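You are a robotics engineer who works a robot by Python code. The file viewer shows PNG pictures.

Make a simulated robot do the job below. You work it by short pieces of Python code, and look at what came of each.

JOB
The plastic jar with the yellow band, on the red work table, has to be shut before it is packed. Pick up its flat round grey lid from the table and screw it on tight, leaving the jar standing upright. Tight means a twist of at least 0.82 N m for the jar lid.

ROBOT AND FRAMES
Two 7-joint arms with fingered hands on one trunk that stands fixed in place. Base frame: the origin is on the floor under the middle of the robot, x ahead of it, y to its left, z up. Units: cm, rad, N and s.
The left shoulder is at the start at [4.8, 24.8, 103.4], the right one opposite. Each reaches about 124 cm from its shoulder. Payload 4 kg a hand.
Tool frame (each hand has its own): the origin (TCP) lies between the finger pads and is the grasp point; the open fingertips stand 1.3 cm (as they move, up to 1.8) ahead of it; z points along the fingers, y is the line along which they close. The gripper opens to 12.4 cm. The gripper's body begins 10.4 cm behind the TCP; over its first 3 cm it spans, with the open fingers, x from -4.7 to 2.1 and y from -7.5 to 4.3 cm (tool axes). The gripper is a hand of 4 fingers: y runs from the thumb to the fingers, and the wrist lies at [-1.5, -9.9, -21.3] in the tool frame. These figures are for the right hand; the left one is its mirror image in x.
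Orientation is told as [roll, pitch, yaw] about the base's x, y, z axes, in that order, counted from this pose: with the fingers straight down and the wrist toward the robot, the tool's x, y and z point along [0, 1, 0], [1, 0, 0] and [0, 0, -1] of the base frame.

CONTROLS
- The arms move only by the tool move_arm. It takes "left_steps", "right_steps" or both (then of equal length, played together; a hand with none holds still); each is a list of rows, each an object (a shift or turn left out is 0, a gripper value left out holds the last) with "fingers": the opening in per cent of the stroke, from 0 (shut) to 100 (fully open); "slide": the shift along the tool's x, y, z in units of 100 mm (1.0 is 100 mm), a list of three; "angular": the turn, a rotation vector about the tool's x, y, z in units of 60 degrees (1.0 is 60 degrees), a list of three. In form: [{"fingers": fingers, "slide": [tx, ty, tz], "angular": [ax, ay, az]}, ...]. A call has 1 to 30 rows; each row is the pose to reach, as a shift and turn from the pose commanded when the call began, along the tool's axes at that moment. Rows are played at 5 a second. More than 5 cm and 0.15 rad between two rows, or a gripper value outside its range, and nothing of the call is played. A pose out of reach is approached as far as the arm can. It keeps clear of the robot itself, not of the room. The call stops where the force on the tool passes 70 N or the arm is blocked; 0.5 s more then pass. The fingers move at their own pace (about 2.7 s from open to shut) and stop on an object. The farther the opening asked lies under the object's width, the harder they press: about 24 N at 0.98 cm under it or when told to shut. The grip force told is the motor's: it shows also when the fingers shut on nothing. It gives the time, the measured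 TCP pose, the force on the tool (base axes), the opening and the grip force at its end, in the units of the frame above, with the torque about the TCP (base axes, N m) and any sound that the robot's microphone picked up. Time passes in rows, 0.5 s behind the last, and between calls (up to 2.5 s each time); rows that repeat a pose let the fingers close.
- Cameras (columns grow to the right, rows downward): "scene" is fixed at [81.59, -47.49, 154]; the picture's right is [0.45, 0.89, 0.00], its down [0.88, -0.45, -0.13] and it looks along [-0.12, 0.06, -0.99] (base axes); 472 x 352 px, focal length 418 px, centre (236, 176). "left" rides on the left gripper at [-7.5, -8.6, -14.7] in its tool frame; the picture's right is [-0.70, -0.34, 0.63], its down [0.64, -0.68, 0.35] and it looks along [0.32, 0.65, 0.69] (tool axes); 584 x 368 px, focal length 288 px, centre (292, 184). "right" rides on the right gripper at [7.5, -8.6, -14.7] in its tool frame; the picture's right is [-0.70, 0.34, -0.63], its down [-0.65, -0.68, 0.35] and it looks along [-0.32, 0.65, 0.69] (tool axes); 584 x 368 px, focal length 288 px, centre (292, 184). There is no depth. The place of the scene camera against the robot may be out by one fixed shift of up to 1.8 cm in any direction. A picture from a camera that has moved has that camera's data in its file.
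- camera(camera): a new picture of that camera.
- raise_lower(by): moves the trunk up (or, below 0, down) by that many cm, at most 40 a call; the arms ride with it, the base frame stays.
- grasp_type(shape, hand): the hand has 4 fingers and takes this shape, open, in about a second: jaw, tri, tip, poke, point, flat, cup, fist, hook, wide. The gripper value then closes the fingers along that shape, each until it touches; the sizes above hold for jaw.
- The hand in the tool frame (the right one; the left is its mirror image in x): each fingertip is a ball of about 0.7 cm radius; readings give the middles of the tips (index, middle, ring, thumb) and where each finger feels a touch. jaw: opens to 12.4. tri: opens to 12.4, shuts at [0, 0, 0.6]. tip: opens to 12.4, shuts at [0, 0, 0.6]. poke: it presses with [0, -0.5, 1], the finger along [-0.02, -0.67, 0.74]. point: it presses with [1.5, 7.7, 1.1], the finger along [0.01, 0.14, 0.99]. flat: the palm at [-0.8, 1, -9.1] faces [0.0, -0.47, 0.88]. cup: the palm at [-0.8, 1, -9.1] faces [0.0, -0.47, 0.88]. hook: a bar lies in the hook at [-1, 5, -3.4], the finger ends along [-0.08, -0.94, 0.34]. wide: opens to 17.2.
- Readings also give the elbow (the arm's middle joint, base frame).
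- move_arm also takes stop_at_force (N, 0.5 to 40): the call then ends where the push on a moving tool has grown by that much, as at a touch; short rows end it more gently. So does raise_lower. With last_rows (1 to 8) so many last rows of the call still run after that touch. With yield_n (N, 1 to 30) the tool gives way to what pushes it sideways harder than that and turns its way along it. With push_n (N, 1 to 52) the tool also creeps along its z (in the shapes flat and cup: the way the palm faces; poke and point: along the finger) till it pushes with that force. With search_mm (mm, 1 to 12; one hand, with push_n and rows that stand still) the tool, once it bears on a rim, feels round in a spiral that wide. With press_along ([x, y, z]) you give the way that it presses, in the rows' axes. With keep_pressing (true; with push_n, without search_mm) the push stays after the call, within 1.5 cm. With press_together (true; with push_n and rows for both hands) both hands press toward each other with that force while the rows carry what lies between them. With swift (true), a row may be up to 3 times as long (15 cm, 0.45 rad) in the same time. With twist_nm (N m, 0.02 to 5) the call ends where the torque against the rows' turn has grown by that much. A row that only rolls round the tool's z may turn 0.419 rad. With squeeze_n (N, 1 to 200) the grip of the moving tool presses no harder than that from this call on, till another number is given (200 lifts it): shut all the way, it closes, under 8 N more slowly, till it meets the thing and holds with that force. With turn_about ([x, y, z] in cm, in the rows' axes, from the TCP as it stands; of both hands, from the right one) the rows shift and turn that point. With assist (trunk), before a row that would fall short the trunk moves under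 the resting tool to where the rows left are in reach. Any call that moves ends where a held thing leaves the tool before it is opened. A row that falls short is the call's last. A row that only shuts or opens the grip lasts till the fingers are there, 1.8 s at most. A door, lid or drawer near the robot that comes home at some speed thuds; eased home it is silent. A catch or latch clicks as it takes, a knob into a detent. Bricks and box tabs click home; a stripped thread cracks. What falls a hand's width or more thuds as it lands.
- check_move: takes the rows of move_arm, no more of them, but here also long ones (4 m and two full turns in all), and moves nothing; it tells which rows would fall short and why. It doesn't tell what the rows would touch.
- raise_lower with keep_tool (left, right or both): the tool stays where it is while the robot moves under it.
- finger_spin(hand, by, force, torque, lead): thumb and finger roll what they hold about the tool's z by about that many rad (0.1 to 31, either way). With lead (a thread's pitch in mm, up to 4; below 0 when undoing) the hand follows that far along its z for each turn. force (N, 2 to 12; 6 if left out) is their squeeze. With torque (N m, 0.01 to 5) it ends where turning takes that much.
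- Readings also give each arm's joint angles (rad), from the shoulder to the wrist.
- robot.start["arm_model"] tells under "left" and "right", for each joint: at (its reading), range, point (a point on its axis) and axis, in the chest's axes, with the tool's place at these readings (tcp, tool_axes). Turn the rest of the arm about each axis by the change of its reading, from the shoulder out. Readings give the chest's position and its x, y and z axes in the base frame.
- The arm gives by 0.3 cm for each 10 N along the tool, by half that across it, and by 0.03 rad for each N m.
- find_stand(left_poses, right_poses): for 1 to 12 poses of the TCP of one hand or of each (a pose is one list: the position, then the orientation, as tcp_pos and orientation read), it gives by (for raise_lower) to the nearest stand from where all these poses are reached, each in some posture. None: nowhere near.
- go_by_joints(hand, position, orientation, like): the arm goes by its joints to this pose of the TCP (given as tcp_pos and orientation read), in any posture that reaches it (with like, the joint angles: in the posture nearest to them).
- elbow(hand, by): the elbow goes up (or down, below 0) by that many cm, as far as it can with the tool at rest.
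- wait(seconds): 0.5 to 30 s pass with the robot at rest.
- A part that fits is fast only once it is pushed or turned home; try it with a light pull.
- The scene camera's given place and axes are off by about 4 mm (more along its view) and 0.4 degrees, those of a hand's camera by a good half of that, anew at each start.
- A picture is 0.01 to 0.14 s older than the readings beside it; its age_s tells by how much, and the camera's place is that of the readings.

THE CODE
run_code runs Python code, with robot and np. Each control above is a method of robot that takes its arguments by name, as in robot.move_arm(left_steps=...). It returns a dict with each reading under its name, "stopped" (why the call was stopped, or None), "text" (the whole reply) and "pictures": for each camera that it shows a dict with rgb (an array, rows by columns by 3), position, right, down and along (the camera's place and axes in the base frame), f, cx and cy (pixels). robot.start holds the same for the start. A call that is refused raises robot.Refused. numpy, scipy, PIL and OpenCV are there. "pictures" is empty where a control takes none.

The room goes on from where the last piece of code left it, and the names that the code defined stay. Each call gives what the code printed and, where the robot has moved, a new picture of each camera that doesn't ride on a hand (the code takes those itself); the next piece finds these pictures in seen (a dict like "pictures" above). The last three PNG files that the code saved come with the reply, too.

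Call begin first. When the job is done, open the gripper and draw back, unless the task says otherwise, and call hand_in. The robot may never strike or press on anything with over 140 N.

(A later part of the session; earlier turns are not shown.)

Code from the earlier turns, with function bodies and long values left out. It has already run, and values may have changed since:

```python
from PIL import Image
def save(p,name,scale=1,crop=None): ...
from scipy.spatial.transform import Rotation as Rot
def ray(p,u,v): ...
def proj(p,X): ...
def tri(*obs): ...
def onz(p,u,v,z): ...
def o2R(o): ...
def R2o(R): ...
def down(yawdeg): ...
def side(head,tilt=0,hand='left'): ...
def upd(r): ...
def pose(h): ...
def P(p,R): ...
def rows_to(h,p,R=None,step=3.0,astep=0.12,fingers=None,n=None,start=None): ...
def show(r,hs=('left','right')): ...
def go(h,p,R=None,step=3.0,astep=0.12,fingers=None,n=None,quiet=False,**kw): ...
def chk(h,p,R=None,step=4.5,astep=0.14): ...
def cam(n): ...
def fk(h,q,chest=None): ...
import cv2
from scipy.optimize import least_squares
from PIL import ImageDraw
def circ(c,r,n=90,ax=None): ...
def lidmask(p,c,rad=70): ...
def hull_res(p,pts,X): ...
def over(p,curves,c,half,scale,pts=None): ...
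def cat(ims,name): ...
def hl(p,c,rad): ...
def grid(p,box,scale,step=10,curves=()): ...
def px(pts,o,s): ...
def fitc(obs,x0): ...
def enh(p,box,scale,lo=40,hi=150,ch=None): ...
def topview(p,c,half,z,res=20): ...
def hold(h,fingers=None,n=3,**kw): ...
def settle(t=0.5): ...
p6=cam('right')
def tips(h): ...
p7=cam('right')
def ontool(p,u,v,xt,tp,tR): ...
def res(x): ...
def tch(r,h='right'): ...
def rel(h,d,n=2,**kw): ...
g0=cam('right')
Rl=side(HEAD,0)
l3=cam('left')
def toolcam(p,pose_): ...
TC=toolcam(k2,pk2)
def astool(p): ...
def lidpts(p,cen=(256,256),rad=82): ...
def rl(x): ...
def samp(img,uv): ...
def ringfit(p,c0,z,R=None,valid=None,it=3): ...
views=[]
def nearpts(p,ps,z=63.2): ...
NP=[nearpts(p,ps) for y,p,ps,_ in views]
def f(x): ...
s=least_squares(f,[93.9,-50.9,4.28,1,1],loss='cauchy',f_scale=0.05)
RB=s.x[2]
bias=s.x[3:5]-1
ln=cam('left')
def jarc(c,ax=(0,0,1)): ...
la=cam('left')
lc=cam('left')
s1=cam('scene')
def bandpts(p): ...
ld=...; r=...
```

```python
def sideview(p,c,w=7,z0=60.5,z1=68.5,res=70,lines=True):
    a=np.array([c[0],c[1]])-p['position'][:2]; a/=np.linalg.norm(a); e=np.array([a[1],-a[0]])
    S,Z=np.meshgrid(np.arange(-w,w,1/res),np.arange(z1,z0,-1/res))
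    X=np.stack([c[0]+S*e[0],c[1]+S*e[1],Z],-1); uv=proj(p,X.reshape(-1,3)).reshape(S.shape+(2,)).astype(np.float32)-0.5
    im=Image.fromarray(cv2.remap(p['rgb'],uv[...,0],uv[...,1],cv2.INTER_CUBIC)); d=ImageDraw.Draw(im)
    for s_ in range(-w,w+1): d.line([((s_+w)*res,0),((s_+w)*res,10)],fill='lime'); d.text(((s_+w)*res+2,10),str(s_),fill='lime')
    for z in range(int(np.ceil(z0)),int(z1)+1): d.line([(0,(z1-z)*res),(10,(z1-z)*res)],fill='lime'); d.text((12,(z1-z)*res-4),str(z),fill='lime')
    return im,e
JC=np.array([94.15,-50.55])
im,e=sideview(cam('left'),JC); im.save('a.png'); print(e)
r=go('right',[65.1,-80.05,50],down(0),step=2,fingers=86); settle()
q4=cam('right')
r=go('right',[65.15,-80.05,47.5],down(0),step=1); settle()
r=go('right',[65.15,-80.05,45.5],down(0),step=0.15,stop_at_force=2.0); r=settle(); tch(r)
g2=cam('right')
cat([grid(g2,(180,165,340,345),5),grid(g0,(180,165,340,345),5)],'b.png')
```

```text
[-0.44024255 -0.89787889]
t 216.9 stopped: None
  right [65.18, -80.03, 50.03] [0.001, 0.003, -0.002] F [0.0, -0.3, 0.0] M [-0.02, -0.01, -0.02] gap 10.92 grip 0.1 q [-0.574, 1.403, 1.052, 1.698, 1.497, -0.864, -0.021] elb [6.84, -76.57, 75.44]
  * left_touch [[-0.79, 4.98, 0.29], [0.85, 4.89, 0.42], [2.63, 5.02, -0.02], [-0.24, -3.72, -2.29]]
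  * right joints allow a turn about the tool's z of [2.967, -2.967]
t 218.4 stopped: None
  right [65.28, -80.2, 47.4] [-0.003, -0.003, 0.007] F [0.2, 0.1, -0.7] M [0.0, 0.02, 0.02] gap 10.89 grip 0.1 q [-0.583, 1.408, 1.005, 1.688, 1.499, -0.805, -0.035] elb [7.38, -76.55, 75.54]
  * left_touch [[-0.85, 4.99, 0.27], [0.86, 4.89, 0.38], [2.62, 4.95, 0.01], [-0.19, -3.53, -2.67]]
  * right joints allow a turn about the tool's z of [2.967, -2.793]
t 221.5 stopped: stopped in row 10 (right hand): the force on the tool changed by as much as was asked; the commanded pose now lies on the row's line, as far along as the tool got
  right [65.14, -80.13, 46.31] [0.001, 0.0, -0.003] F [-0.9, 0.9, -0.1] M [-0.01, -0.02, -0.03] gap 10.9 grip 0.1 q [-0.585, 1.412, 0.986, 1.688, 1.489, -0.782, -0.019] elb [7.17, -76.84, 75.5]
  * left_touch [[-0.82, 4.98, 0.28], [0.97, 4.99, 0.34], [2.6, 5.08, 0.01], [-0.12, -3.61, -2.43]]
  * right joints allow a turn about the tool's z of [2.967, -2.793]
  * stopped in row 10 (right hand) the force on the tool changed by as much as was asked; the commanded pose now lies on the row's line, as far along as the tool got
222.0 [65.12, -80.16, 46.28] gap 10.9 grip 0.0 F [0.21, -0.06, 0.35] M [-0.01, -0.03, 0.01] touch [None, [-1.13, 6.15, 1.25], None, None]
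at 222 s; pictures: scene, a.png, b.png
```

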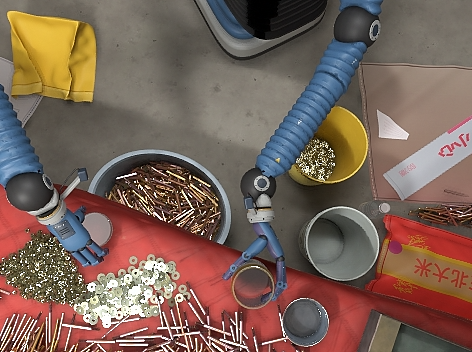

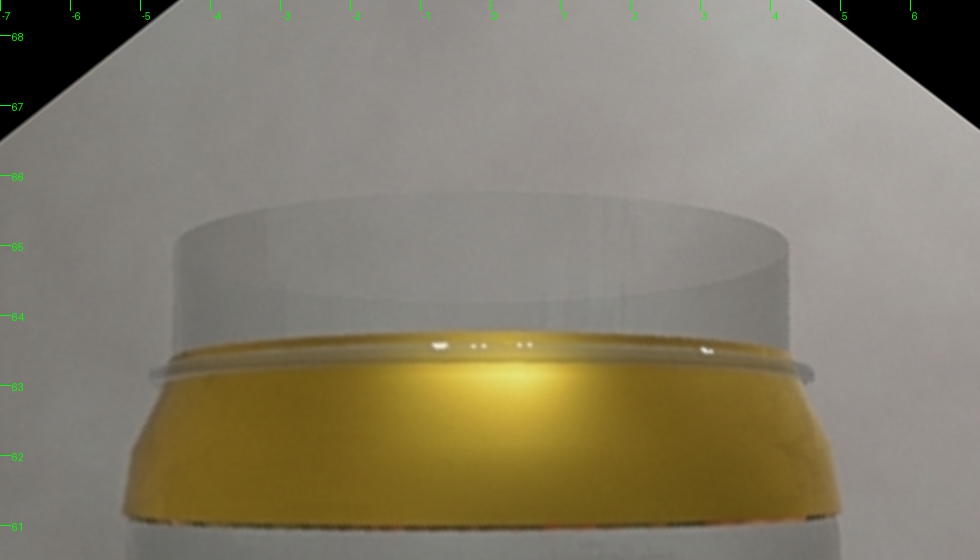

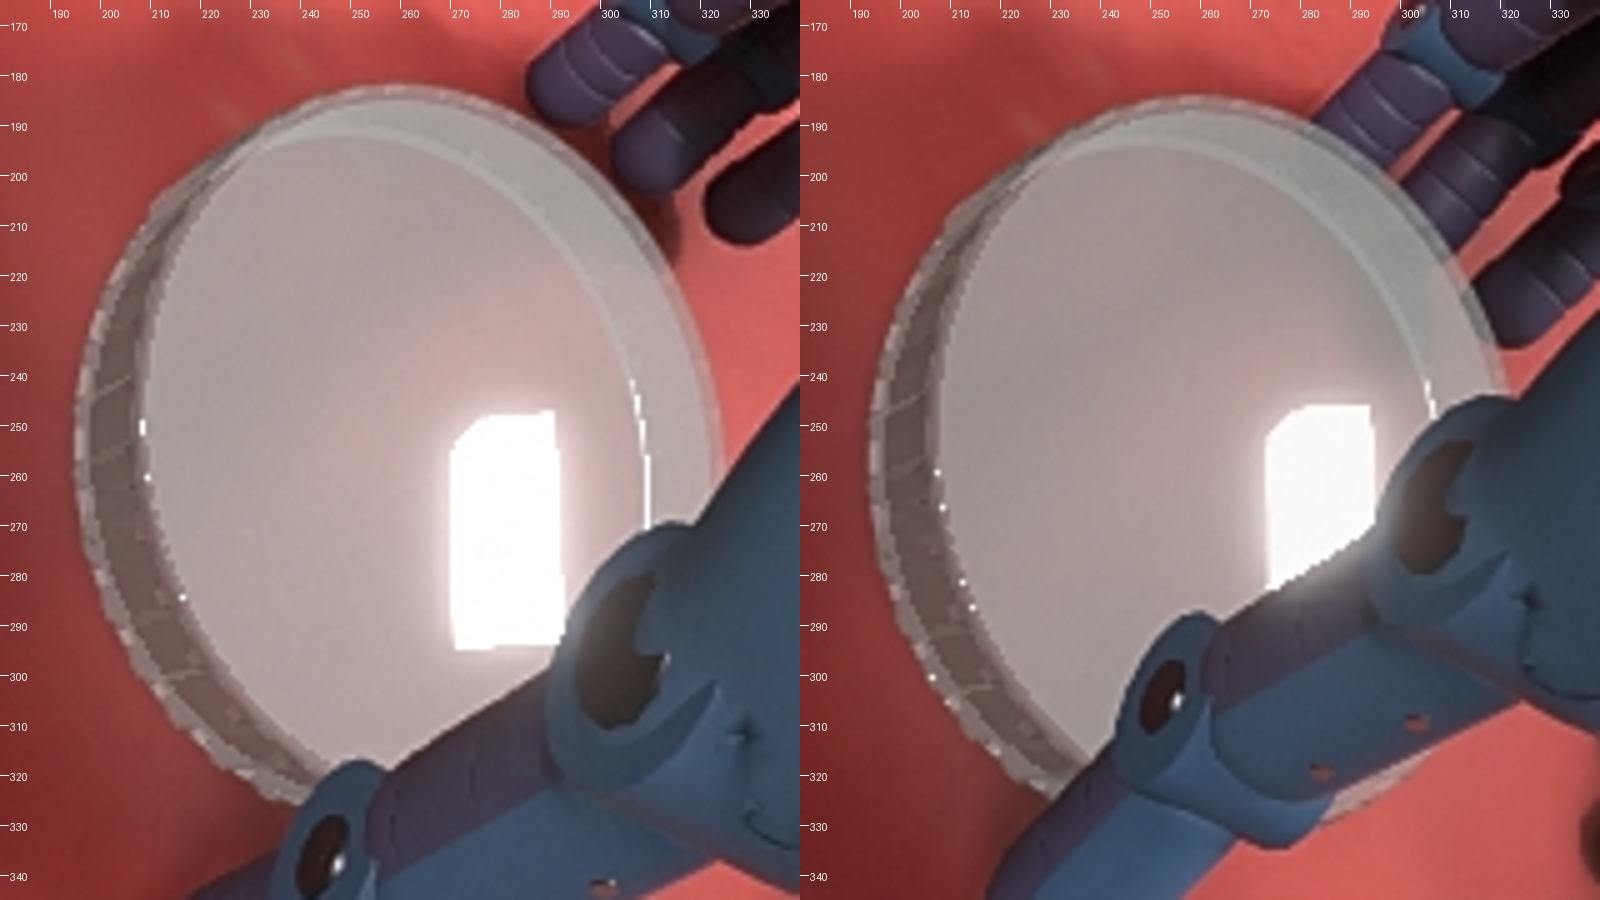

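```python
def path(h,wps,fingers=None,**kw):
    p0,R0_=pose(h); pa,Ra=p0,R0_; rows=[]
    for p,R,n in wps:
        p=np.array(p,float); rv=Rot.from_matrix(Ra.T@R).as_rotvec()
        for i in range(1,n+1):
            pi=pa+(p-pa)*i/n; Ri=Ra@Rot.from_rotvec(rv*i/n).as_matrix()
            row={'slide':(R0_.T@(pi-p0)/10).tolist(),'angular':(Rot.from_matrix(R0_.T@Ri).as_rotvec()/(np.pi/3)).tolist()}
            if fingers is not None: row['fingers']=fingers
            rows.append(row)
        pa,Ra=p,R
    return rows
YAW=70
wps=[([65.3,-80,49],down(0),2),([68,-77,58],down(5),4),([77,-67,68.5],down(25),6),([91,-53.5,69],down(62),7),([94.0,-50.55,68.2],down(YAW),4),([94.0,-50.55,68.2],down(YAW),1)]
print(robot.check_move(right_steps=path('right',wps))['text'])
r=rel('right',[0.05,0,0.06]); 
r=hold('right',0,12,squeeze_n=2.5); tch(r); print(r['right_fingertips'])
g3=cam('right')
r=rel('right',[0,0,0.8],n=2); tch(r)
g4=cam('right')
t=r.get('right_touch')
ok=bool(t and t[3] and t[3][2]<0.1 and (t[0] or t[1]) and 8.2<r['right_finger_gap']<8.8); print('ok',ok)
if ok:
    r=upd(robot.move_arm(right_steps=path('right',wps))); tch(r); show(r)
    h1=cam('right'); m1=cam('left'); ph1=pose('right')
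    sideview(m1,JC,z0=61.5,z1=69.5)[0].save('a.png')
    cat([grid(p,(150,165,340,355),5) for p in (g3,h1)],'b.png')
```

```text
every row is in reach
right fingertips at the last pose, as now bent (base frame): [[95.2, -44.4, 67.4], [96.9, -44.9, 67.4], [98.4, -45.5, 67.9], [92.0, -56.1, 67.5]]
224.7 [65.14, -80.14, 46.32] gap 7.99 grip 2.3 F [0.15, -0.02, 0.73] M [-0.02, 0.05, -0.01] touch [[0.87, 3.93, 0.5], [-0.83, 3.87, 0.54], [-2.09, 3.09, -0.01], [0.18, -4.85, -0.33]]  stopped in row 3 (right hand): the held thing left the tool; the commanded pose is now the measured one
[[0.81, 4.39, 0.55], [-0.92, 4.2, 0.5], [-2.48, 3.58, -0.1], [0.06, -5.86, 0.23]]
225.7 [65.05, -80.11, 47.21] gap 7.96 grip 2.7 F None M [0.02, -0.03, 0.0] touch [[0.78, 3.83, 0.53], [-0.73, 3.71, 0.47], [-2.11, 3.1, -0.01], [0.11, -4.81, -0.19]]  
ok False
at 226 s; pictures: scene
```

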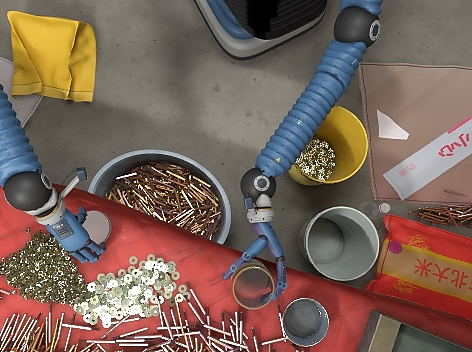

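```python
g5=cam('right'); r=settle(0.5); tch(r); print(r['right_fingertips'])
cat([grid(p,(170,165,340,355),4) for p in (g3,g4,g5)],'b.png')
```

```text
226.2 [65.05, -80.11, 47.21] gap 7.96 grip 2.1 F [0.26, 0.17, -0.1] M [0.0, -0.03, 0.01] touch [[0.75, 3.79, 0.52], [-0.68, 3.66, 0.52], [-2.1, 3.15, 0.01], [0.14, -4.8, -0.31]]  
[[0.75, 4.33, 0.5], [-0.92, 4.2, 0.5], [-2.52, 3.5, -0.02], [-0.02, -6.0, 0.25]]
at 226 s; pictures: scene
```

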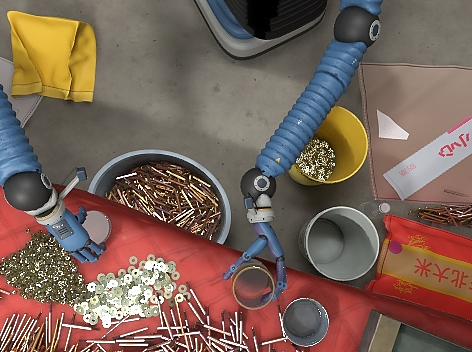

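View /workdir/runs/start0/b.png

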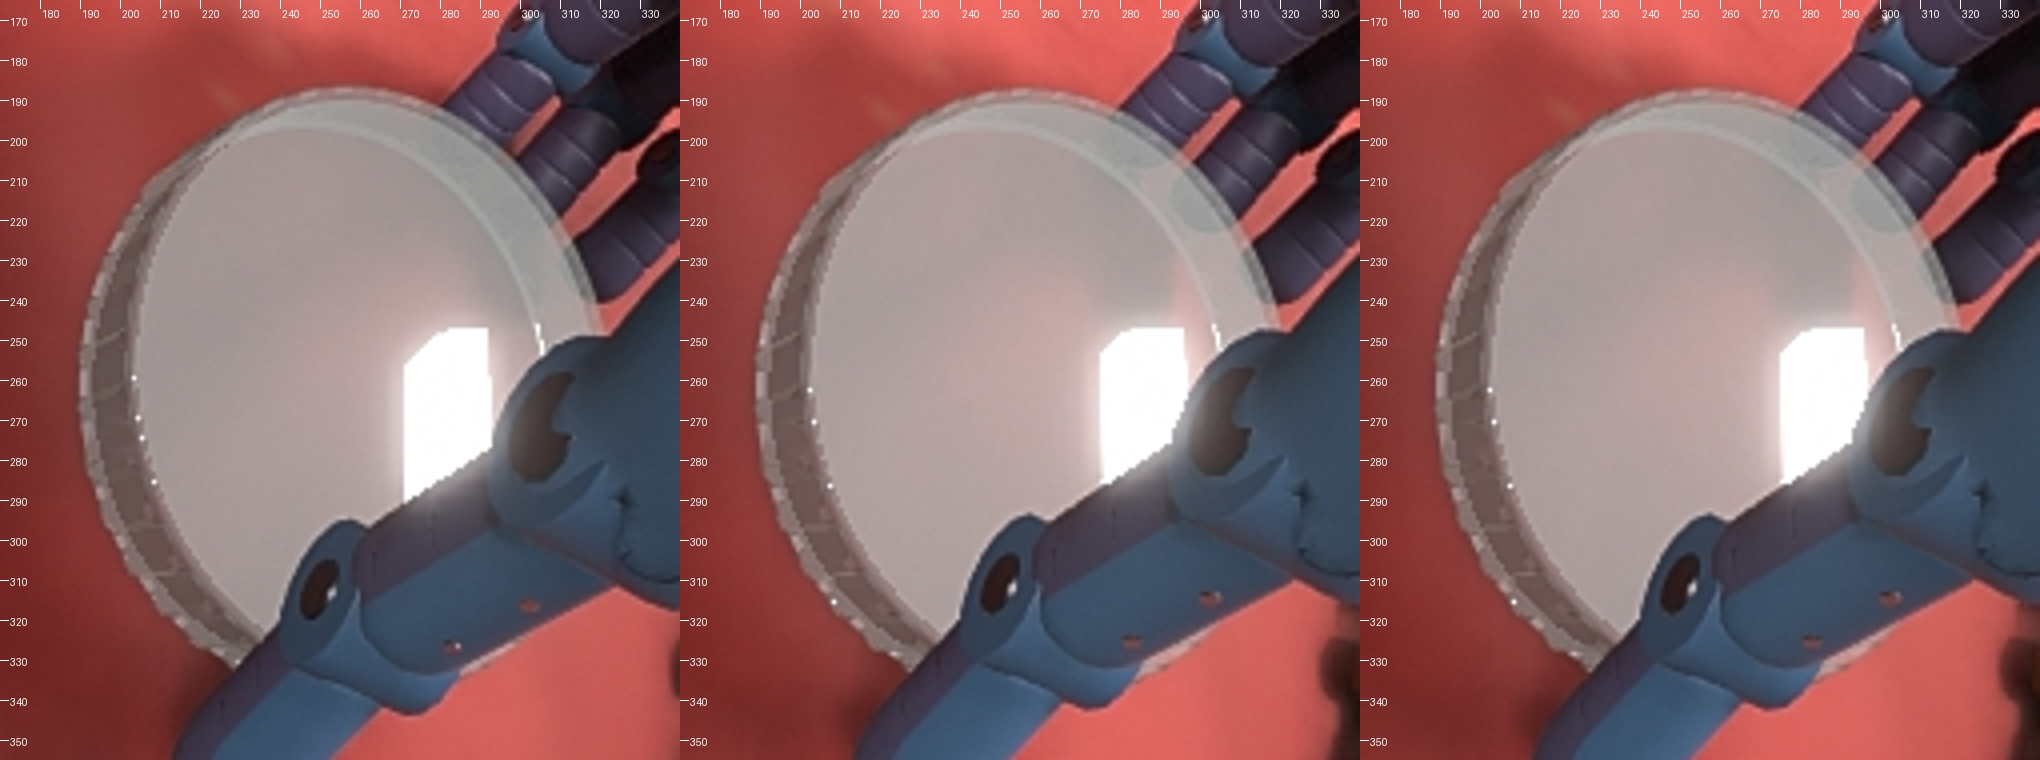

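```python
T=[94.1,-50.05,68.0]
wps=[([65.3,-80,50],down(0),2),([68,-77,58.5],down(5),4),([77,-67,68.5],down(25),6),([91,-53.2,69],down(62),7),(T,down(YAW),4),(T,down(YAW),2)]
r=upd(robot.move_arm(right_steps=path('right',wps))); tch(r); show(r)
h1=cam('right'); m1=cam('left'); ph1=pose('right')
sideview(m1,JC,z0=61.5,z1=69.5)[0].save('a.png')
cat([grid(p,(150,165,340,355),4) for p in (g5,h1)],'b.png')
```

```text
227.2 [65.25, -80.13, 49.12] gap 6.9 grip 0.0 F None M [-0.03, 0.02, -0.03] touch None  stopped in row 3 (right hand): the held thing left the tool; the commanded pose is now the measured one
t 227.2 stopped: stopped in row 3 (right hand): the held thing left the tool; the commanded pose is now the measured one
  left [93.96, -51.69, 54.61] [-1.574, 0.005, 0.523] F [-0.5, 0.7, 1.5] M [0.05, -0.06, 0.02] gap 9.21 grip 23.7 q [1.454, -0.356, -1.098, 0.941, -0.794, -0.689, 2.993] elb [50.13, 3.79, 52.0]
  right [65.25, -80.13, 49.12] [0.001, 0.0, -0.004] F [-0.5, 0.0, 0.0] M [-0.03, 0.02, -0.03] gap 6.9 grip 0.0 q [-0.541, 1.401, 1.009, 1.698, 1.485, -0.85, -0.017] elb [7.02, -76.48, 74.88]
  * left_touch [[-0.72, 5.02, 0.19], [0.91, 4.87, 0.52], [2.62, 5.02, -0.03], [-0.2, -3.59, -2.61]]
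  * right joints allow a turn about the tool's z of [2.967, -2.967]
  * stopped in row 3 (right hand) the held thing left the tool; the commanded pose is now the measured one
at 227 s; pictures: scene, a.png, b.png
```

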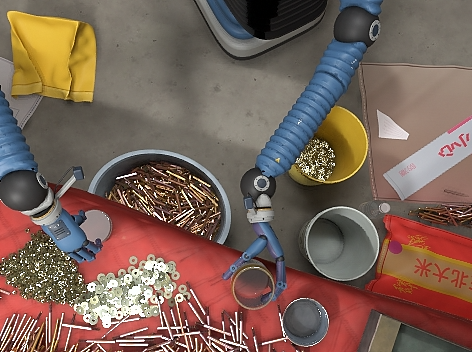

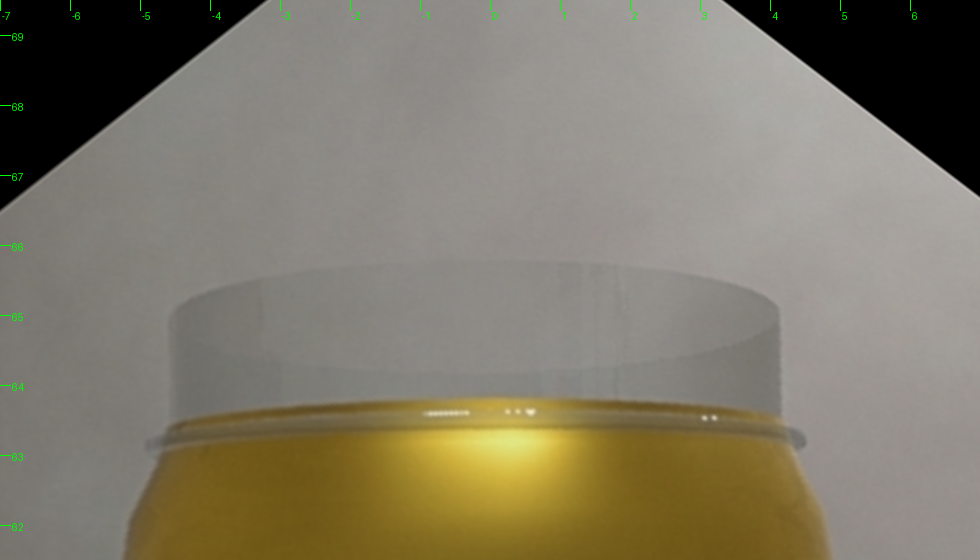

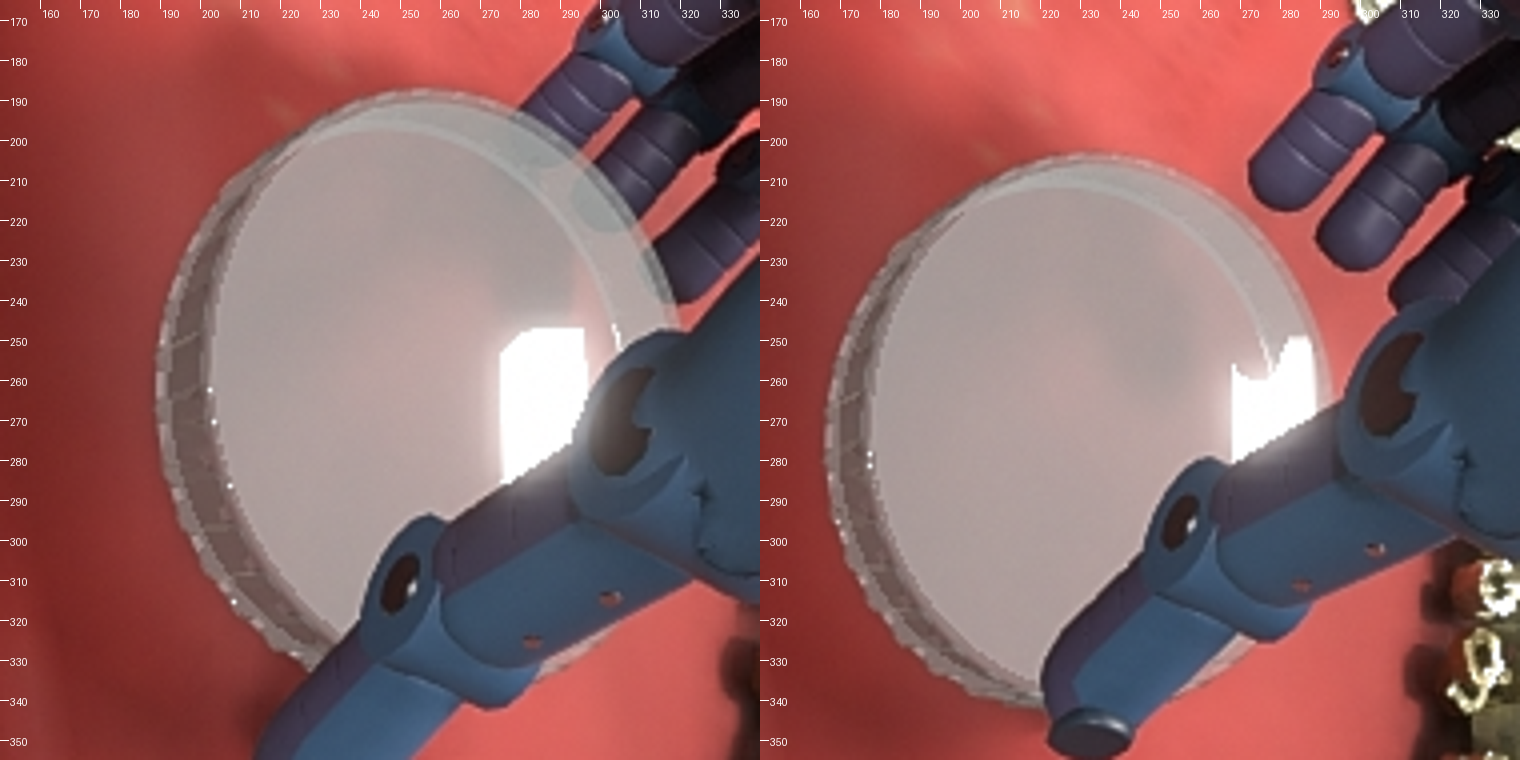

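```python
r=hold('right',100,8)
r=go('right',[65.0,-80.1,51],down(0),step=1,quiet=True); settle()
def lidloc(c0):
    p=cam('right'); c0=np.array([c0[0],c0[1],46.0])
    rad=np.linalg.norm(proj(p,c0+[0,5.6,0])-proj(p,c0))*1.15
    pts=lidmask(p,c0,rad)[::6]
    f=lambda x: hull_res(p,pts,np.r_[circ([x[0],x[1],46.35],4.47),circ([x[0],x[1],45.1],4.55)])
    s=least_squares(f,c0[:2],loss='cauchy',f_scale=0.7,diff_step=1e-4)
    im=over(p,[circ([*s.x,46.35],4.47,50),circ([*s.x,45.1],4.55,50)],c0,85,4)
    return s.x-pose('right')[1][:2,:2]@bias,float(np.median(abs(s.fun))),im
c,e_,im=lidloc([64.7,-80]); print(c,e_); im.save('a.png')
```

```text
[ 64.5503181  -79.90742452] 0.771905337016231
at 235 s; pictures: scene, a.png
```

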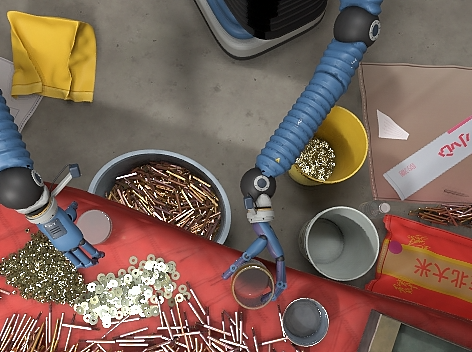

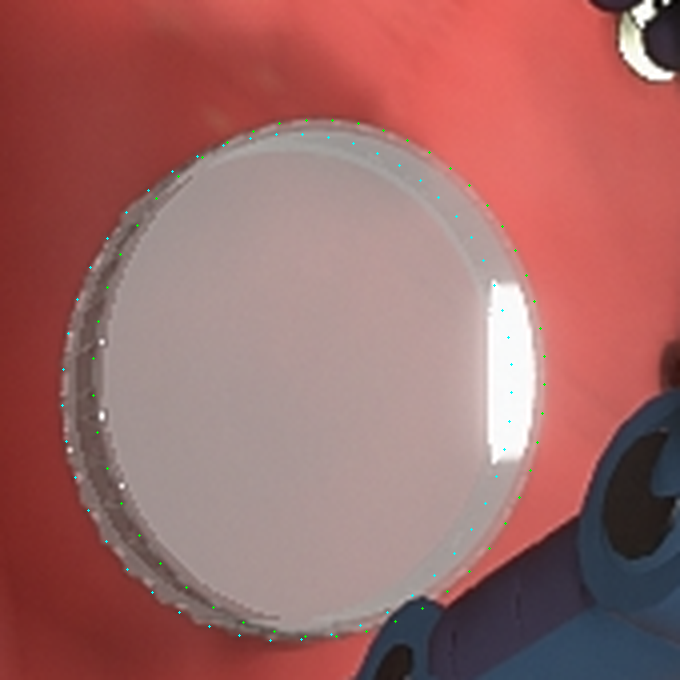

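```python
LID=np.array([64.55,-79.9,46.4])
Rg=o2R([0,0.03,0])
r=go('right',[LID[0]-1.3,LID[1],47.6],Rg,step=1,quiet=True); settle()
r=go('right',[LID[0]-1.3,LID[1],45.8],Rg,step=0.12,stop_at_force=4,quiet=True); r=settle(); tch(r)
r=rel('right',[0,0,-0.12]); r=settle(); tch(r); print(r['right_fingertips'])
r=hold('right',0,15,squeeze_n=4); tch(r); print(r['right_fingertips'])
r=hold('right',0,8); tch(r); print(r['right_fingertips'])
grid(cam('right'),(170,150,370,355),4).save('a.png')
```

```text
240.5 [63.36, -79.91, 46.51] gap 12.36 grip 0.0 F [-0.3, -0.06, 1.03] M [0.04, -0.09, 0.02] touch [None, [-0.96, 7.11, 1.28], None, None]  
242.0 [63.38, -79.88, 46.53] gap 12.37 grip 0.0 F [-0.62, 0.46, 3.3] M [-0.08, -0.2, 0.07] touch [None, [-0.95, 7.13, 1.32], None, None]  
[[0.87, 6.93, 0.51], [-0.84, 6.9, 0.46], [-2.5, 6.95, -0.01], [0.01, -6.92, 0.1]]
246.3 [63.32, -79.9, 46.5] gap 8.46 grip 4.1 F [-0.04, -0.05, 3.26] M [-0.03, 0.03, 0.01] touch [[0.77, 4.48, 0.72], [-0.96, 4.25, 0.67], None, [0.11, -4.31, -0.02]]  
[[0.79, 4.94, 0.39], [-0.89, 4.69, 0.35], [-2.5, 4.29, 0.09], [-0.03, -5.26, 0.44]]
248.0 [63.32, -79.9, 46.5] gap 8.47 grip 3.9 F [-0.77, -0.21, 3.84] M [0.02, 0.04, -0.01] touch [[0.77, 4.4, 0.62], [-0.88, 4.29, 0.6], None, [0.01, -4.36, 0.02]]  
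[[0.79, 4.94, 0.39], [-0.89, 4.69, 0.35], [-2.5, 4.29, 0.09], [-0.03, -5.26, 0.44]]
at 248 s; pictures: scene, a.png
```

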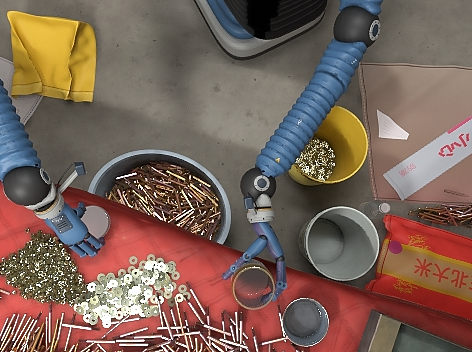

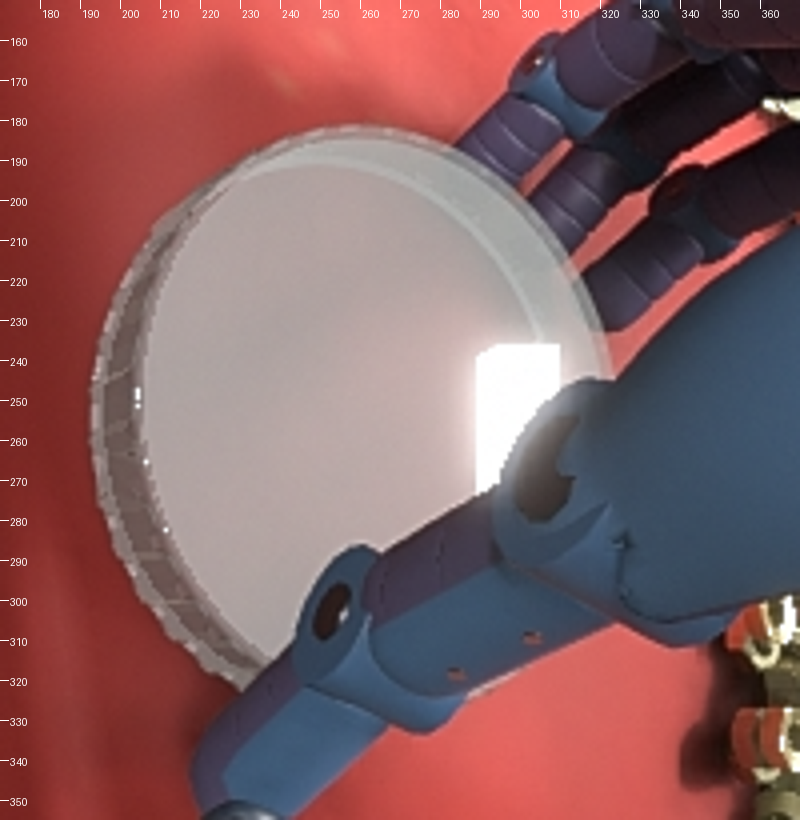

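```python
def glint(p):
    m=(p['rgb'].min(-1)>235).astype(np.uint8); m[:200]=0; m[:,:230]=0; m[:,340:]=0
    m=cv2.morphologyEx(m,cv2.MORPH_OPEN,np.ones((4,4),np.uint8))
    n,lab,st,cen=cv2.connectedComponentsWithStats(m)
    if n<2: return None
    k=1+np.argmax(st[1:,4]); return st[k,:2].tolist()
def watch(n,dt=1.0):
    for i in range(n):
        r=settle(dt); t=r.get('right_touch'); p=cam('right')
        print(r['clock'],'gap',r['right_finger_gap'],'grip',r['right_gripper_force'],'Fz',r['right_mean force'][2],'glint',glint(p),t,'th',r['right_fingertips'][3])
        if not t: break
    return p
r=hold('right',86,6)
r=rel('right',[0,0,3],n=3); r=upd(robot.grasp_type(shape='tri',hand='right')); r=hold('right',86,6); settle()
c,e_,im=lidloc([63.4,-79.9]); print(c,e_); LID[:2]=c
r=go('right',[LID[0],LID[1],47.4],down(0),step=1,quiet=True); settle()
r=go('right',[LID[0],LID[1],45.8],down(0),step=0.12,stop_at_force=2,quiet=True); r=settle(); tch(r)
r=rel('right',[0,0,0.1])
r=hold('right',0,12,squeeze_n=5); tch(r); print(r['right_fingertips']); print(glint(cam('right')))
r=rel('right',[0,0,0.7],n=3); tch(r)
p=watch(20)
grid(p,(170,150,370,355),4).save('a.png')
```

```text
[ 63.41310155 -79.77065158] 0.8837053681233951
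260.3 [63.42, -79.8, 46.24] gap 10.85 grip 0.1 F [-0.03, -0.36, 1.43] M [-0.04, -0.08, 0.0] touch [None, [-1.13, 6.04, 1.37], None, None]  
264.7 [63.32, -79.59, 46.4] gap 8.34 grip 5.0 F [-0.35, 0.1, 1.34] M [0.01, 0.05, 0.01] touch [[0.82, 3.99, 0.49], [-0.68, 4.02, 0.44], None, [0.02, -4.6, -0.21]]  
[[0.89, 4.58, 0.47], [-0.92, 4.57, 0.53], [-2.42, -0.77, -7.69], [-0.05, -5.37, 0.64]]
[289, 245]
265.8 [63.36, -79.73, 46.98] gap 8.38 grip 4.9 F None M [-0.03, 0.01, 0.0] touch [[0.83, 4.17, 0.52], [-0.66, 4.11, 0.43], None, [0.04, -4.49, -0.11]]  
266.8 gap 8.38 grip 4.8 Fz 0.08 glint [293, 244] [[0.8, 4.17, 0.49], [-0.69, 4.13, 0.49], None, [0.09, -4.61, -0.08]] th [-0.05, -5.37, 0.64]
267.8 gap 8.31 grip 4.9 Fz 0.05 glint [298, 241] [[0.79, 3.97, 0.56], [-0.73, 3.98, 0.48], None, [0.06, -4.59, 0.01]] th [0.02, -5.53, 0.52]
268.8 gap 8.31 grip 5.8 Fz 0.22 glint [299, 240] [[0.72, 4.09, 0.51], [-0.71, 4.02, 0.48], None, [0.07, -4.65, 0.01]] th [0.02, -5.53, 0.52]
269.8 gap 8.31 grip 5.3 Fz 0.0 glint [299, 240] [[0.83, 4.07, 0.41], [-0.68, 3.96, 0.46], None, [0.06, -4.55, -0.05]] th [0.02, -5.53, 0.52]
270.8 gap 8.36 grip 5.0 Fz 0.15 glint [287, 237] [[0.79, 4.13, 0.55], [-0.75, 4.09, 0.53], None, [0.09, -4.56, -0.2]] th [0.04, -5.33, 0.73]
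271.8 gap 8.32 grip 5.4 Fz -0.07 glint [282, 236] [[0.72, 4.01, 0.48], [-0.71, 4.06, 0.5], None, [0.05, -4.6, -0.05]] th [-0.16, -5.42, 0.61]
272.8 gap 8.28 grip 5.1 Fz -0.08 glint None [[0.81, 3.96, 0.43], [-0.72, 3.91, 0.54], None, [0.08, -4.59, 0.03]] th [0.0, -5.52, 0.57]
273.8 gap 8.28 grip 5.0 Fz 0.21 glint [268, 225] [[0.82, 4.01, 0.46], [-0.69, 4.04, 0.47], None, [0.17, -4.53, 0.04]] th [0.0, -5.52, 0.57]
274.8 gap 8.28 grip 5.0 Fz -0.25 glint [268, 225] [[0.81, 4.05, 0.54], [-0.75, 3.98, 0.53], None, [0.17, -4.53, -0.01]] th [0.0, -5.52, 0.57]
275.8 gap 8.28 grip 5.1 Fz -0.17 glint [268, 225] [[0.79, 3.94, 0.48], [-0.72, 3.99, 0.5], None, [0.08, -4.56, -0.04]] th [0.0, -5.52, 0.57]
276.8 gap 8.28 grip 4.7 Fz -0.29 glint [268, 225] [[0.83, 4.01, 0.49], [-0.68, 3.97, 0.49], None, [0.06, -4.62, -0.07]] th [0.0, -5.52, 0.57]
277.8 gap 8.33 grip 5.2 Fz -0.15 glint [304, 235] [[0.8, 4.15, 0.46], [-0.7, 4.06, 0.42], None, [-0.01, -4.6, 0.04]] th [0.04, -5.53, 0.48]
278.8 gap 8.33 grip 5.2 Fz -0.07 glint [304, 235] [[0.81, 4.1, 0.48], [-0.68, 4.05, 0.39], None, [-0.07, -4.6, -0.01]] th [0.04, -5.53, 0.48]
279.8 gap 8.38 grip 5.7 Fz -0.25 glint [300, 235] [[0.82, 4.13, 0.46], [-0.65, 4.09, 0.44], None, [0.06, -4.54, -0.03]] th [-0.06, -5.35, 0.6]
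280.8 gap 8.31 grip 5.1 Fz -0.22 glint [295, 235] [[0.8, 4.08, 0.55], [-0.7, 4.0, 0.39], None, [0.07, -4.63, -0.02]] th [0.07, -5.49, 0.59]
281.8 gap 8.31 grip 5.1 Fz -0.31 glint [297, 233] [[0.81, 4.08, 0.52], [-0.69, 3.99, 0.54], None, [0.15, -4.53, 0.1]] th [0.06, -5.42, 0.52]
282.8 gap 8.3 grip 4.9 Fz -0.2 glint [297, 234] [[0.8, 3.97, 0.47], [-0.69, 4.05, 0.52], None, [0.04, -4.66, 0.12]] th [-0.09, -5.33, 0.55]
283.8 gap 8.3 grip 4.8 Fz -0.18 glint [298, 234] [[0.83, 3.98, 0.52], [-0.71, 4.08, 0.48], None, [0.01, -4.62, 0.08]] th [-0.12, -5.52, 0.48]
284.8 gap 8.3 grip 4.8 Fz -0.26 glint [297, 234] [[0.69, 3.98, 0.51], [-0.75, 3.98, 0.54], None, [-0.05, -4.59, 0.17]] th [-0.12, -5.52, 0.48]
285.8 gap 8.36 grip 4.4 Fz -0.08 glint [294, 237] [[0.8, 4.1, 0.5], [-0.63, 3.99, 0.51], None, [0.22, -4.61, 0.0]] th [0.05, -5.41, 0.62]
at 286 s; pictures: scene, a.png
```

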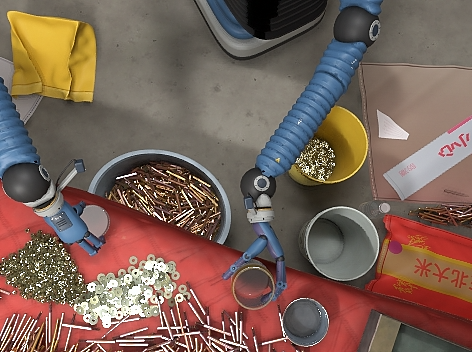

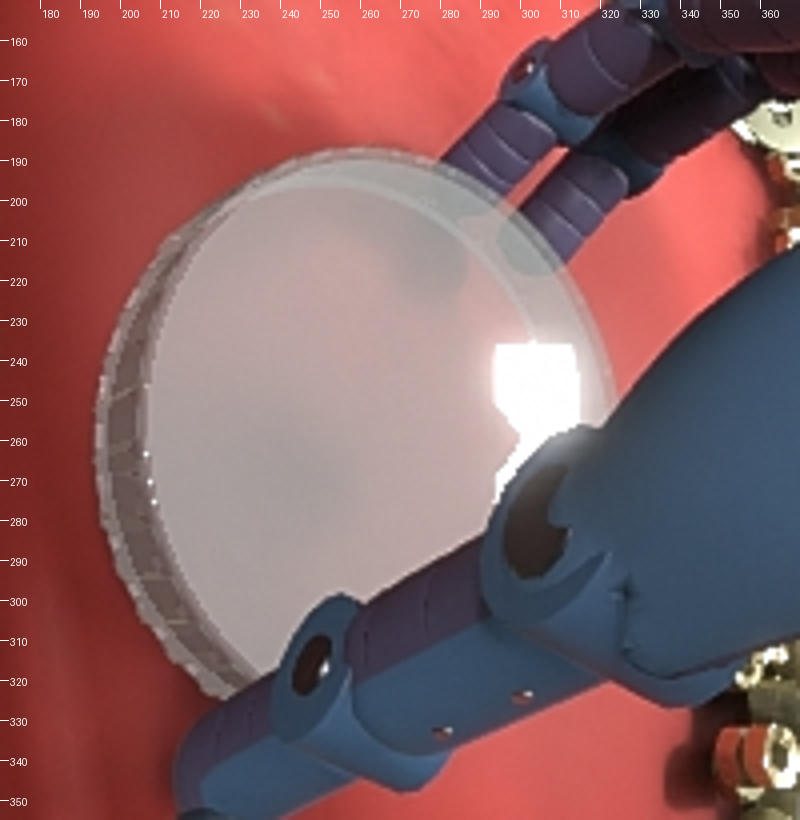

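```python
r=rel('right',[0,0,-0.55],n=3); tch(r)
r=hold('right',82,6); settle()
r=go('right',[pose('right')[0][0]-0.1,pose('right')[0][1],45.8],down(0),step=0.12,stop_at_force=2,quiet=True); r=settle(); tch(r)
r=rel('right',[0,0,0.08])
r=hold('right',65,10,squeeze_n=12); tch(r); print(r['right_fingertips']); print(glint(cam('right')))
r=hold('right',65,5); tch(r); print(r['right_fingertips']); print(glint(cam('right')))
r=rel('right',[0,0,0.7],n=3); tch(r)
p=watch(12)
grid(p,(170,150,370,355),4).save('a.png')
```

```text
286.7 [63.35, -79.64, 46.41] gap 8.3 grip 5.1 F None M [-0.01, 0.0, 0.01] touch [[0.8, 4.09, 0.48], [-0.72, 4.0, 0.53], None, [0.08, -4.6, 0.1]]  
291.7 [63.28, -79.64, 46.18] gap 10.07 grip 0.0 F [0.12, -0.26, 0.94] M [0.02, -0.07, -0.04] touch [None, [-1.13, 5.83, 1.24], None, None]  
295.4 [63.28, -79.71, 46.43] gap 8.36 grip 6.6 F [-0.88, -0.2, 3.11] M [0.01, 0.1, -0.01] touch [[0.83, 4.34, 0.52], [-0.85, 4.33, 0.4], None, [0.1, -4.24, -0.03]]  
[[0.82, 4.81, 0.51], [-0.95, 4.81, 0.49], [-2.39, -0.6, -7.97], [-0.02, -5.35, 0.29]]
[301, 239]
296.6 [63.25, -79.72, 46.43] gap 8.27 grip 5.1 F [-1.68, -0.55, 4.45] M [-0.02, 0.1, 0.02] touch [[0.79, 4.27, 0.5], [-0.87, 4.26, 0.5], None, [0.13, -4.31, 0.01]]  
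[[0.98, 4.78, 0.39], [-0.97, 4.8, 0.42], [-2.39, -0.6, -7.97], [0.07, -5.23, 0.26]]
[303, 238]
297.6 [63.35, -79.65, 46.9] gap 8.27 grip 4.9 F None M [0.03, -0.01, 0.03] touch [[0.9, 4.38, 0.57], [-0.8, 4.32, 0.47], None, [0.08, -4.33, 0.01]]  
298.6 gap 8.27 grip 5.8 Fz -0.03 glint [299, 232] [[0.9, 4.33, 0.55], [-0.77, 4.36, 0.52], None, [0.1, -4.32, -0.01]] th [0.07, -5.23, 0.26]
299.6 gap 8.27 grip 5.2 Fz -0.04 glint [299, 232] [[0.93, 4.36, 0.48], [-0.79, 4.34, 0.54], None, [0.01, -4.34, 0.0]] th [0.07, -5.23, 0.26]
300.6 gap 8.27 grip 5.2 Fz -0.07 glint [299, 232] [[0.94, 4.33, 0.5], [-0.8, 4.33, 0.5], None, [0.09, -4.32, 0.01]] th [0.07, -5.23, 0.26]
301.6 gap 8.27 grip 5.1 Fz -0.14 glint [299, 232] [[0.96, 4.29, 0.51], [-0.77, 4.29, 0.5], None, [0.09, -4.31, 0.07]] th [0.07, -5.23, 0.26]
302.6 gap 8.27 grip 5.6 Fz -0.04 glint [299, 232] [[0.94, 4.3, 0.56], [-0.85, 4.3, 0.51], None, [0.09, -4.25, 0.06]] th [0.07, -5.23, 0.26]
303.6 gap 8.27 grip 5.2 Fz -0.13 glint [299, 232] [[0.97, 4.32, 0.49], [-0.78, 4.27, 0.49], None, [0.13, -4.34, -0.04]] th [0.07, -5.23, 0.26]
304.6 gap 8.27 grip 5.6 Fz -0.15 glint [299, 232] [[0.92, 4.3, 0.45], [-0.76, 4.33, 0.51], None, [0.1, -4.27, 0.04]] th [0.07, -5.23, 0.26]
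305.6 gap 8.27 grip 5.6 Fz 0.27 glint [299, 232] [[0.93, 4.27, 0.52], [-0.78, 4.26, 0.6], None, [0.17, -4.32, -0.02]] th [0.07, -5.23, 0.26]
306.6 gap 8.27 grip 5.6 Fz -0.06 glint [299, 232] [[0.87, 4.29, 0.52], [-0.81, 4.3, 0.47], None, [0.09, -4.35, 0.0]] th [0.07, -5.23, 0.26]
307.6 gap 8.27 grip 5.2 Fz 0.26 glint [299, 232] [[0.94, 4.27, 0.39], [-0.82, 4.27, 0.51], None, [0.12, -4.28, -0.03]] th [0.07, -5.23, 0.26]
308.6 gap 8.27 grip 5.1 Fz 0.08 glint [299, 232] [[0.9, 4.33, 0.56], [-0.78, 4.22, 0.5], None, [0.0, -4.3, 0.0]] th [0.07, -5.23, 0.26]
309.6 gap 8.27 grip 5.2 Fz -0.02 glint [299, 232] [[0.92, 4.33, 0.54], [-0.78, 4.3, 0.5], None, [0.05, -4.33, 0.07]] th [0.07, -5.23, 0.26]
at 310 s; pictures: scene, a.png
```

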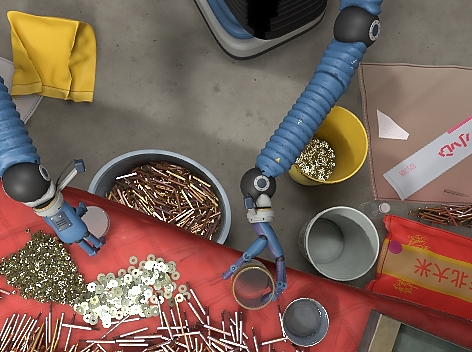

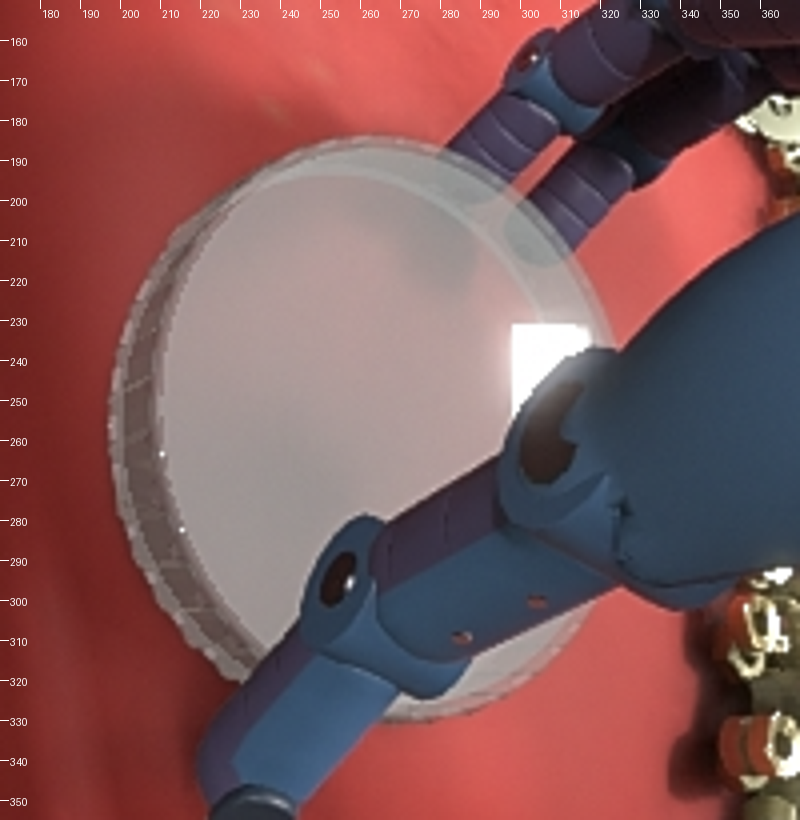

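```python
o,d=ray(g2,270,247.5); X=o+d*(46.35-o[2])/d[2]; dl=d*[1,1,-1]; LAMP=X+dl*(200/dl[2]); print(LAMP)
def lidnormal(p,uv,z):
    o,d=ray(p,*uv); X=o+d*(z-o[2])/d[2]; l=LAMP-X; l/=np.linalg.norm(l); n=l-d; n/=np.linalg.norm(n); return n
for nm,pp_,uv in (('p6',p6,(268,249)),('p7',p7,(271,248)),('g0',g0,(273,246))): print(nm,np.degrees(lidnormal(pp_,uv,46.35)[:2]).round(2))
p=cam('right'); gl=glint(p); n=lidnormal(p,(gl[0]-1,gl[1]-1),47); print('now',gl,np.degrees(n[:2]).round(2),'tool',(pose('right')[1].T@n).round(3))
p0,Rr=pose('right')
wps=[(p0+[0,0,1.5],down(0),1),(p0+[0,0,0.3],down(0),1),(p0+[0,0,1.5],down(0),1),(p0+[1.5,1.5,0.8],down(6),1),(p0+[3,3,0.8],down(12),1),(p0+[1.5,1.5,0.8],down(6),1),(p0+[0,0,0.3],down(0),1),(p0+[0,0,0.3],down(0),1)]
r=upd(robot.move_arm(right_steps=path('right',wps))); tch(r)
p=watch(3)
```

```text
[ 181.33983675 -179.27097187  246.35      ]
p6 [ 0.13 -0.04]
p7 [-0.02  0.1 ]
g0 [-0.14  0.24]
now [299, 232] [-2.83  1.39] tool [ 0.025 -0.05  -0.998]
311.7 [63.38, -79.85, 47.31] gap 8.27 grip 5.9 F None M [-0.02, -0.01, -0.01] touch [[0.9, 4.26, 0.54], [-0.65, 4.33, 0.51], None, [0.1, -4.3, -0.02]]  
312.7 gap 8.27 grip 4.8 Fz 0.17 glint [300, 234] [[0.91, 4.31, 0.5], [-0.74, 4.31, 0.49], None, [0.14, -4.35, -0.01]] th [0.07, -5.23, 0.26]
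313.7 gap 8.27 grip 4.8 Fz -0.06 glint [300, 234] [[0.92, 4.35, 0.51], [-0.7, 4.28, 0.56], None, [0.13, -4.29, 0.01]] th [0.07, -5.23, 0.26]
314.7 gap 8.27 grip 5.4 Fz -0.27 glint [300, 234] [[0.86, 4.31, 0.57], [-0.66, 4.3, 0.53], None, [0.07, -4.29, -0.03]] th [0.07, -5.23, 0.26]
at 315 s; pictures: scene
```

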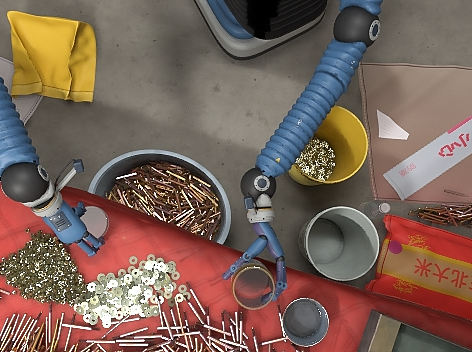

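```python
p=cam('right'); gl=glint(p); n=lidnormal(p,(gl[0]-1,gl[1]-1),47.3); nt=pose('right')[1].T@n; print(nt.round(3))
def silpts(p,cen=(260,256)):
    im=p['rgb'].astype(float); red=(im[...,0]-0.5*(im[...,1]+im[...,2]))/(im.sum(-1)/3+1); out=[]
    for t in np.linspace(0,2*np.pi,120,endpoint=False):
        rs=np.arange(45,90,0.2); uv=np.array(cen)+np.outer(rs,[np.cos(t),np.sin(t)]); v=samp(red,uv); b=samp(im.mean(-1),uv)
        k=np.nonzero(v>0.5)[0]
        if len(k) and k[0]>15 and k[0]<len(rs)-15:
            i=k[0]; inner=np.array([samp(im[...,c_],uv[i-12:i-11])[0] for c_ in range(3)])
            if inner[0]>inner[2]+3 and b[i-12]>85 and v[i+10]>0.55: out.append(uv[i])
    return np.array(out)
sp=silpts(p); print(len(sp))
def lidmodel(c,nn,N=120): return [circ(c,4.47,N,nn),circ(np.array(c)-nn*1.25,4.55,N,nn)]
for zt in (-0.2,0.0,0.2):
    s=least_squares(lambda x:hull_res(TC,sp,np.vstack(lidmodel([x[0]-10,x[1]-10,zt],nt))),[10,10],loss='cauchy',f_scale=0.7,diff_step=1e-4); print(zt,(s.x-10).round(2),'debiased',(s.x-10-bias).round(2),np.median(abs(s.fun)).round(2))
s=least_squares(lambda x:hull_res(TC,sp,np.vstack(lidmodel(x-10,nt))),[10,10,10],loss='cauchy',f_scale=0.7,diff_step=1e-4); print('free',(s.x-10).round(2),np.median(abs(s.fun)).round(2))
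ct=s.x-10
grid(astool(p),(180,165,340,345),5,curves=lidmodel(ct,nt,60)).save('c.png')
def Rlev(yaw,nt):
    R=down(yaw); a=R@nt; v=np.cross(a,[0,0,1]); return Rot.from_rotvec(v/np.linalg.norm(v)*np.arcsin(np.linalg.norm(v))).as_matrix()@R
cb=np.r_[ct[:2]-bias,ct[2]]-nt*1.25; print('bottom centre in tool',cb)
def lidpose(xyz,yaw): R=Rlev(yaw,nt); return np.array(xyz)-R@cb,R
wps=[(*lidpose([66,-77,48],3),4),(*lidpose([74,-68,52],15),8),(*lidpose([78,-64,67.5],30),10)]
r=upd(robot.move_arm(right_steps=path('right',wps))); tch(r)
if r.get('right_touch') and not r['stopped']:
    wps=[(*lidpose([92,-52,67.5],65),10),(*lidpose([93.95,-50.5,66.8],70),4),(*lidpose([93.95,-50.5,66.8],70),2)]
    r=upd(robot.move_arm(right_steps=path('right',wps))); tch(r); r=settle(); show(r)
    h1=cam('right'); m1=cam('left'); ph1=pose('right')
    sideview(m1,JC,z0=61.5,z1=69.5)[0].save('a.png')
    grid(h1,(150,165,340,355),5).save('b.png')
```

```text
[ 0.028 -0.046 -0.999]
84
-0.2 [-0.32 -0.06] debiased [-0.15  0.08] 0.44
0.0 [-0.37  0.02] debiased [-0.2   0.16] 0.22
0.2 [-0.42  0.07] debiased [-0.25  0.21] 0.5
free [-0.35  0.01 -0.04] 0.21
bottom centre in tool [-0.22095242  0.20835922  1.2119817 ]
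319.5 [77.79, -63.74, 68.76] gap 8.27 grip 5.4 F None M [0.01, 0.05, 0.0] touch [[0.73, 4.33, 0.51], [-0.73, 4.33, 0.51], None, [0.1, -4.31, 0.02]]  
322.8 [93.66, -50.55, 68.04] gap 8.26 grip 5.8 F [-0.35, -0.22, -0.46] M [-0.04, -0.01, -0.01] touch [[0.79, 4.29, 0.49], [-0.85, 4.29, 0.52], None, [0.02, -4.31, 0.13]]  
t 323.3 stopped: None
  left [93.87, -51.53, 54.61] [-1.573, 0.005, 0.524] F [0.8, 0.3, 0.8] M [-0.04, -0.06, 0.02] gap 9.32 grip 23.6 q [1.449, -0.358, -1.093, 0.939, -0.801, -0.686, 2.991] elb [49.6, 3.68, 51.69]
  right [93.66, -50.54, 68.05] [0.024, 0.054, 1.222] F [0.3, 0.5, 0.2] M [-0.02, -0.03, -0.02] gap 8.26 grip 4.9 q [-0.667, 2.232, 1.159, 1.133, 2.353, -1.29, -1.121] elb [43.98, -63.94, 90.65]
  * left_mean force [0.19, 0.27, 0.14]
  * left_touch [[-0.78, 5.1, 0.06], [0.88, 4.92, 0.49], [2.65, 5.11, 0.02], [-0.18, -3.49, -2.68]]
  * right_mean force [-0.16, -0.2, -0.06]
  * right_touch [[0.74, 4.31, 0.57], [-0.83, 4.3, 0.53], None, [0.15, -4.3, 0.15]]
at 323 s; pictures: scene, c.png, a.png, b.png
```

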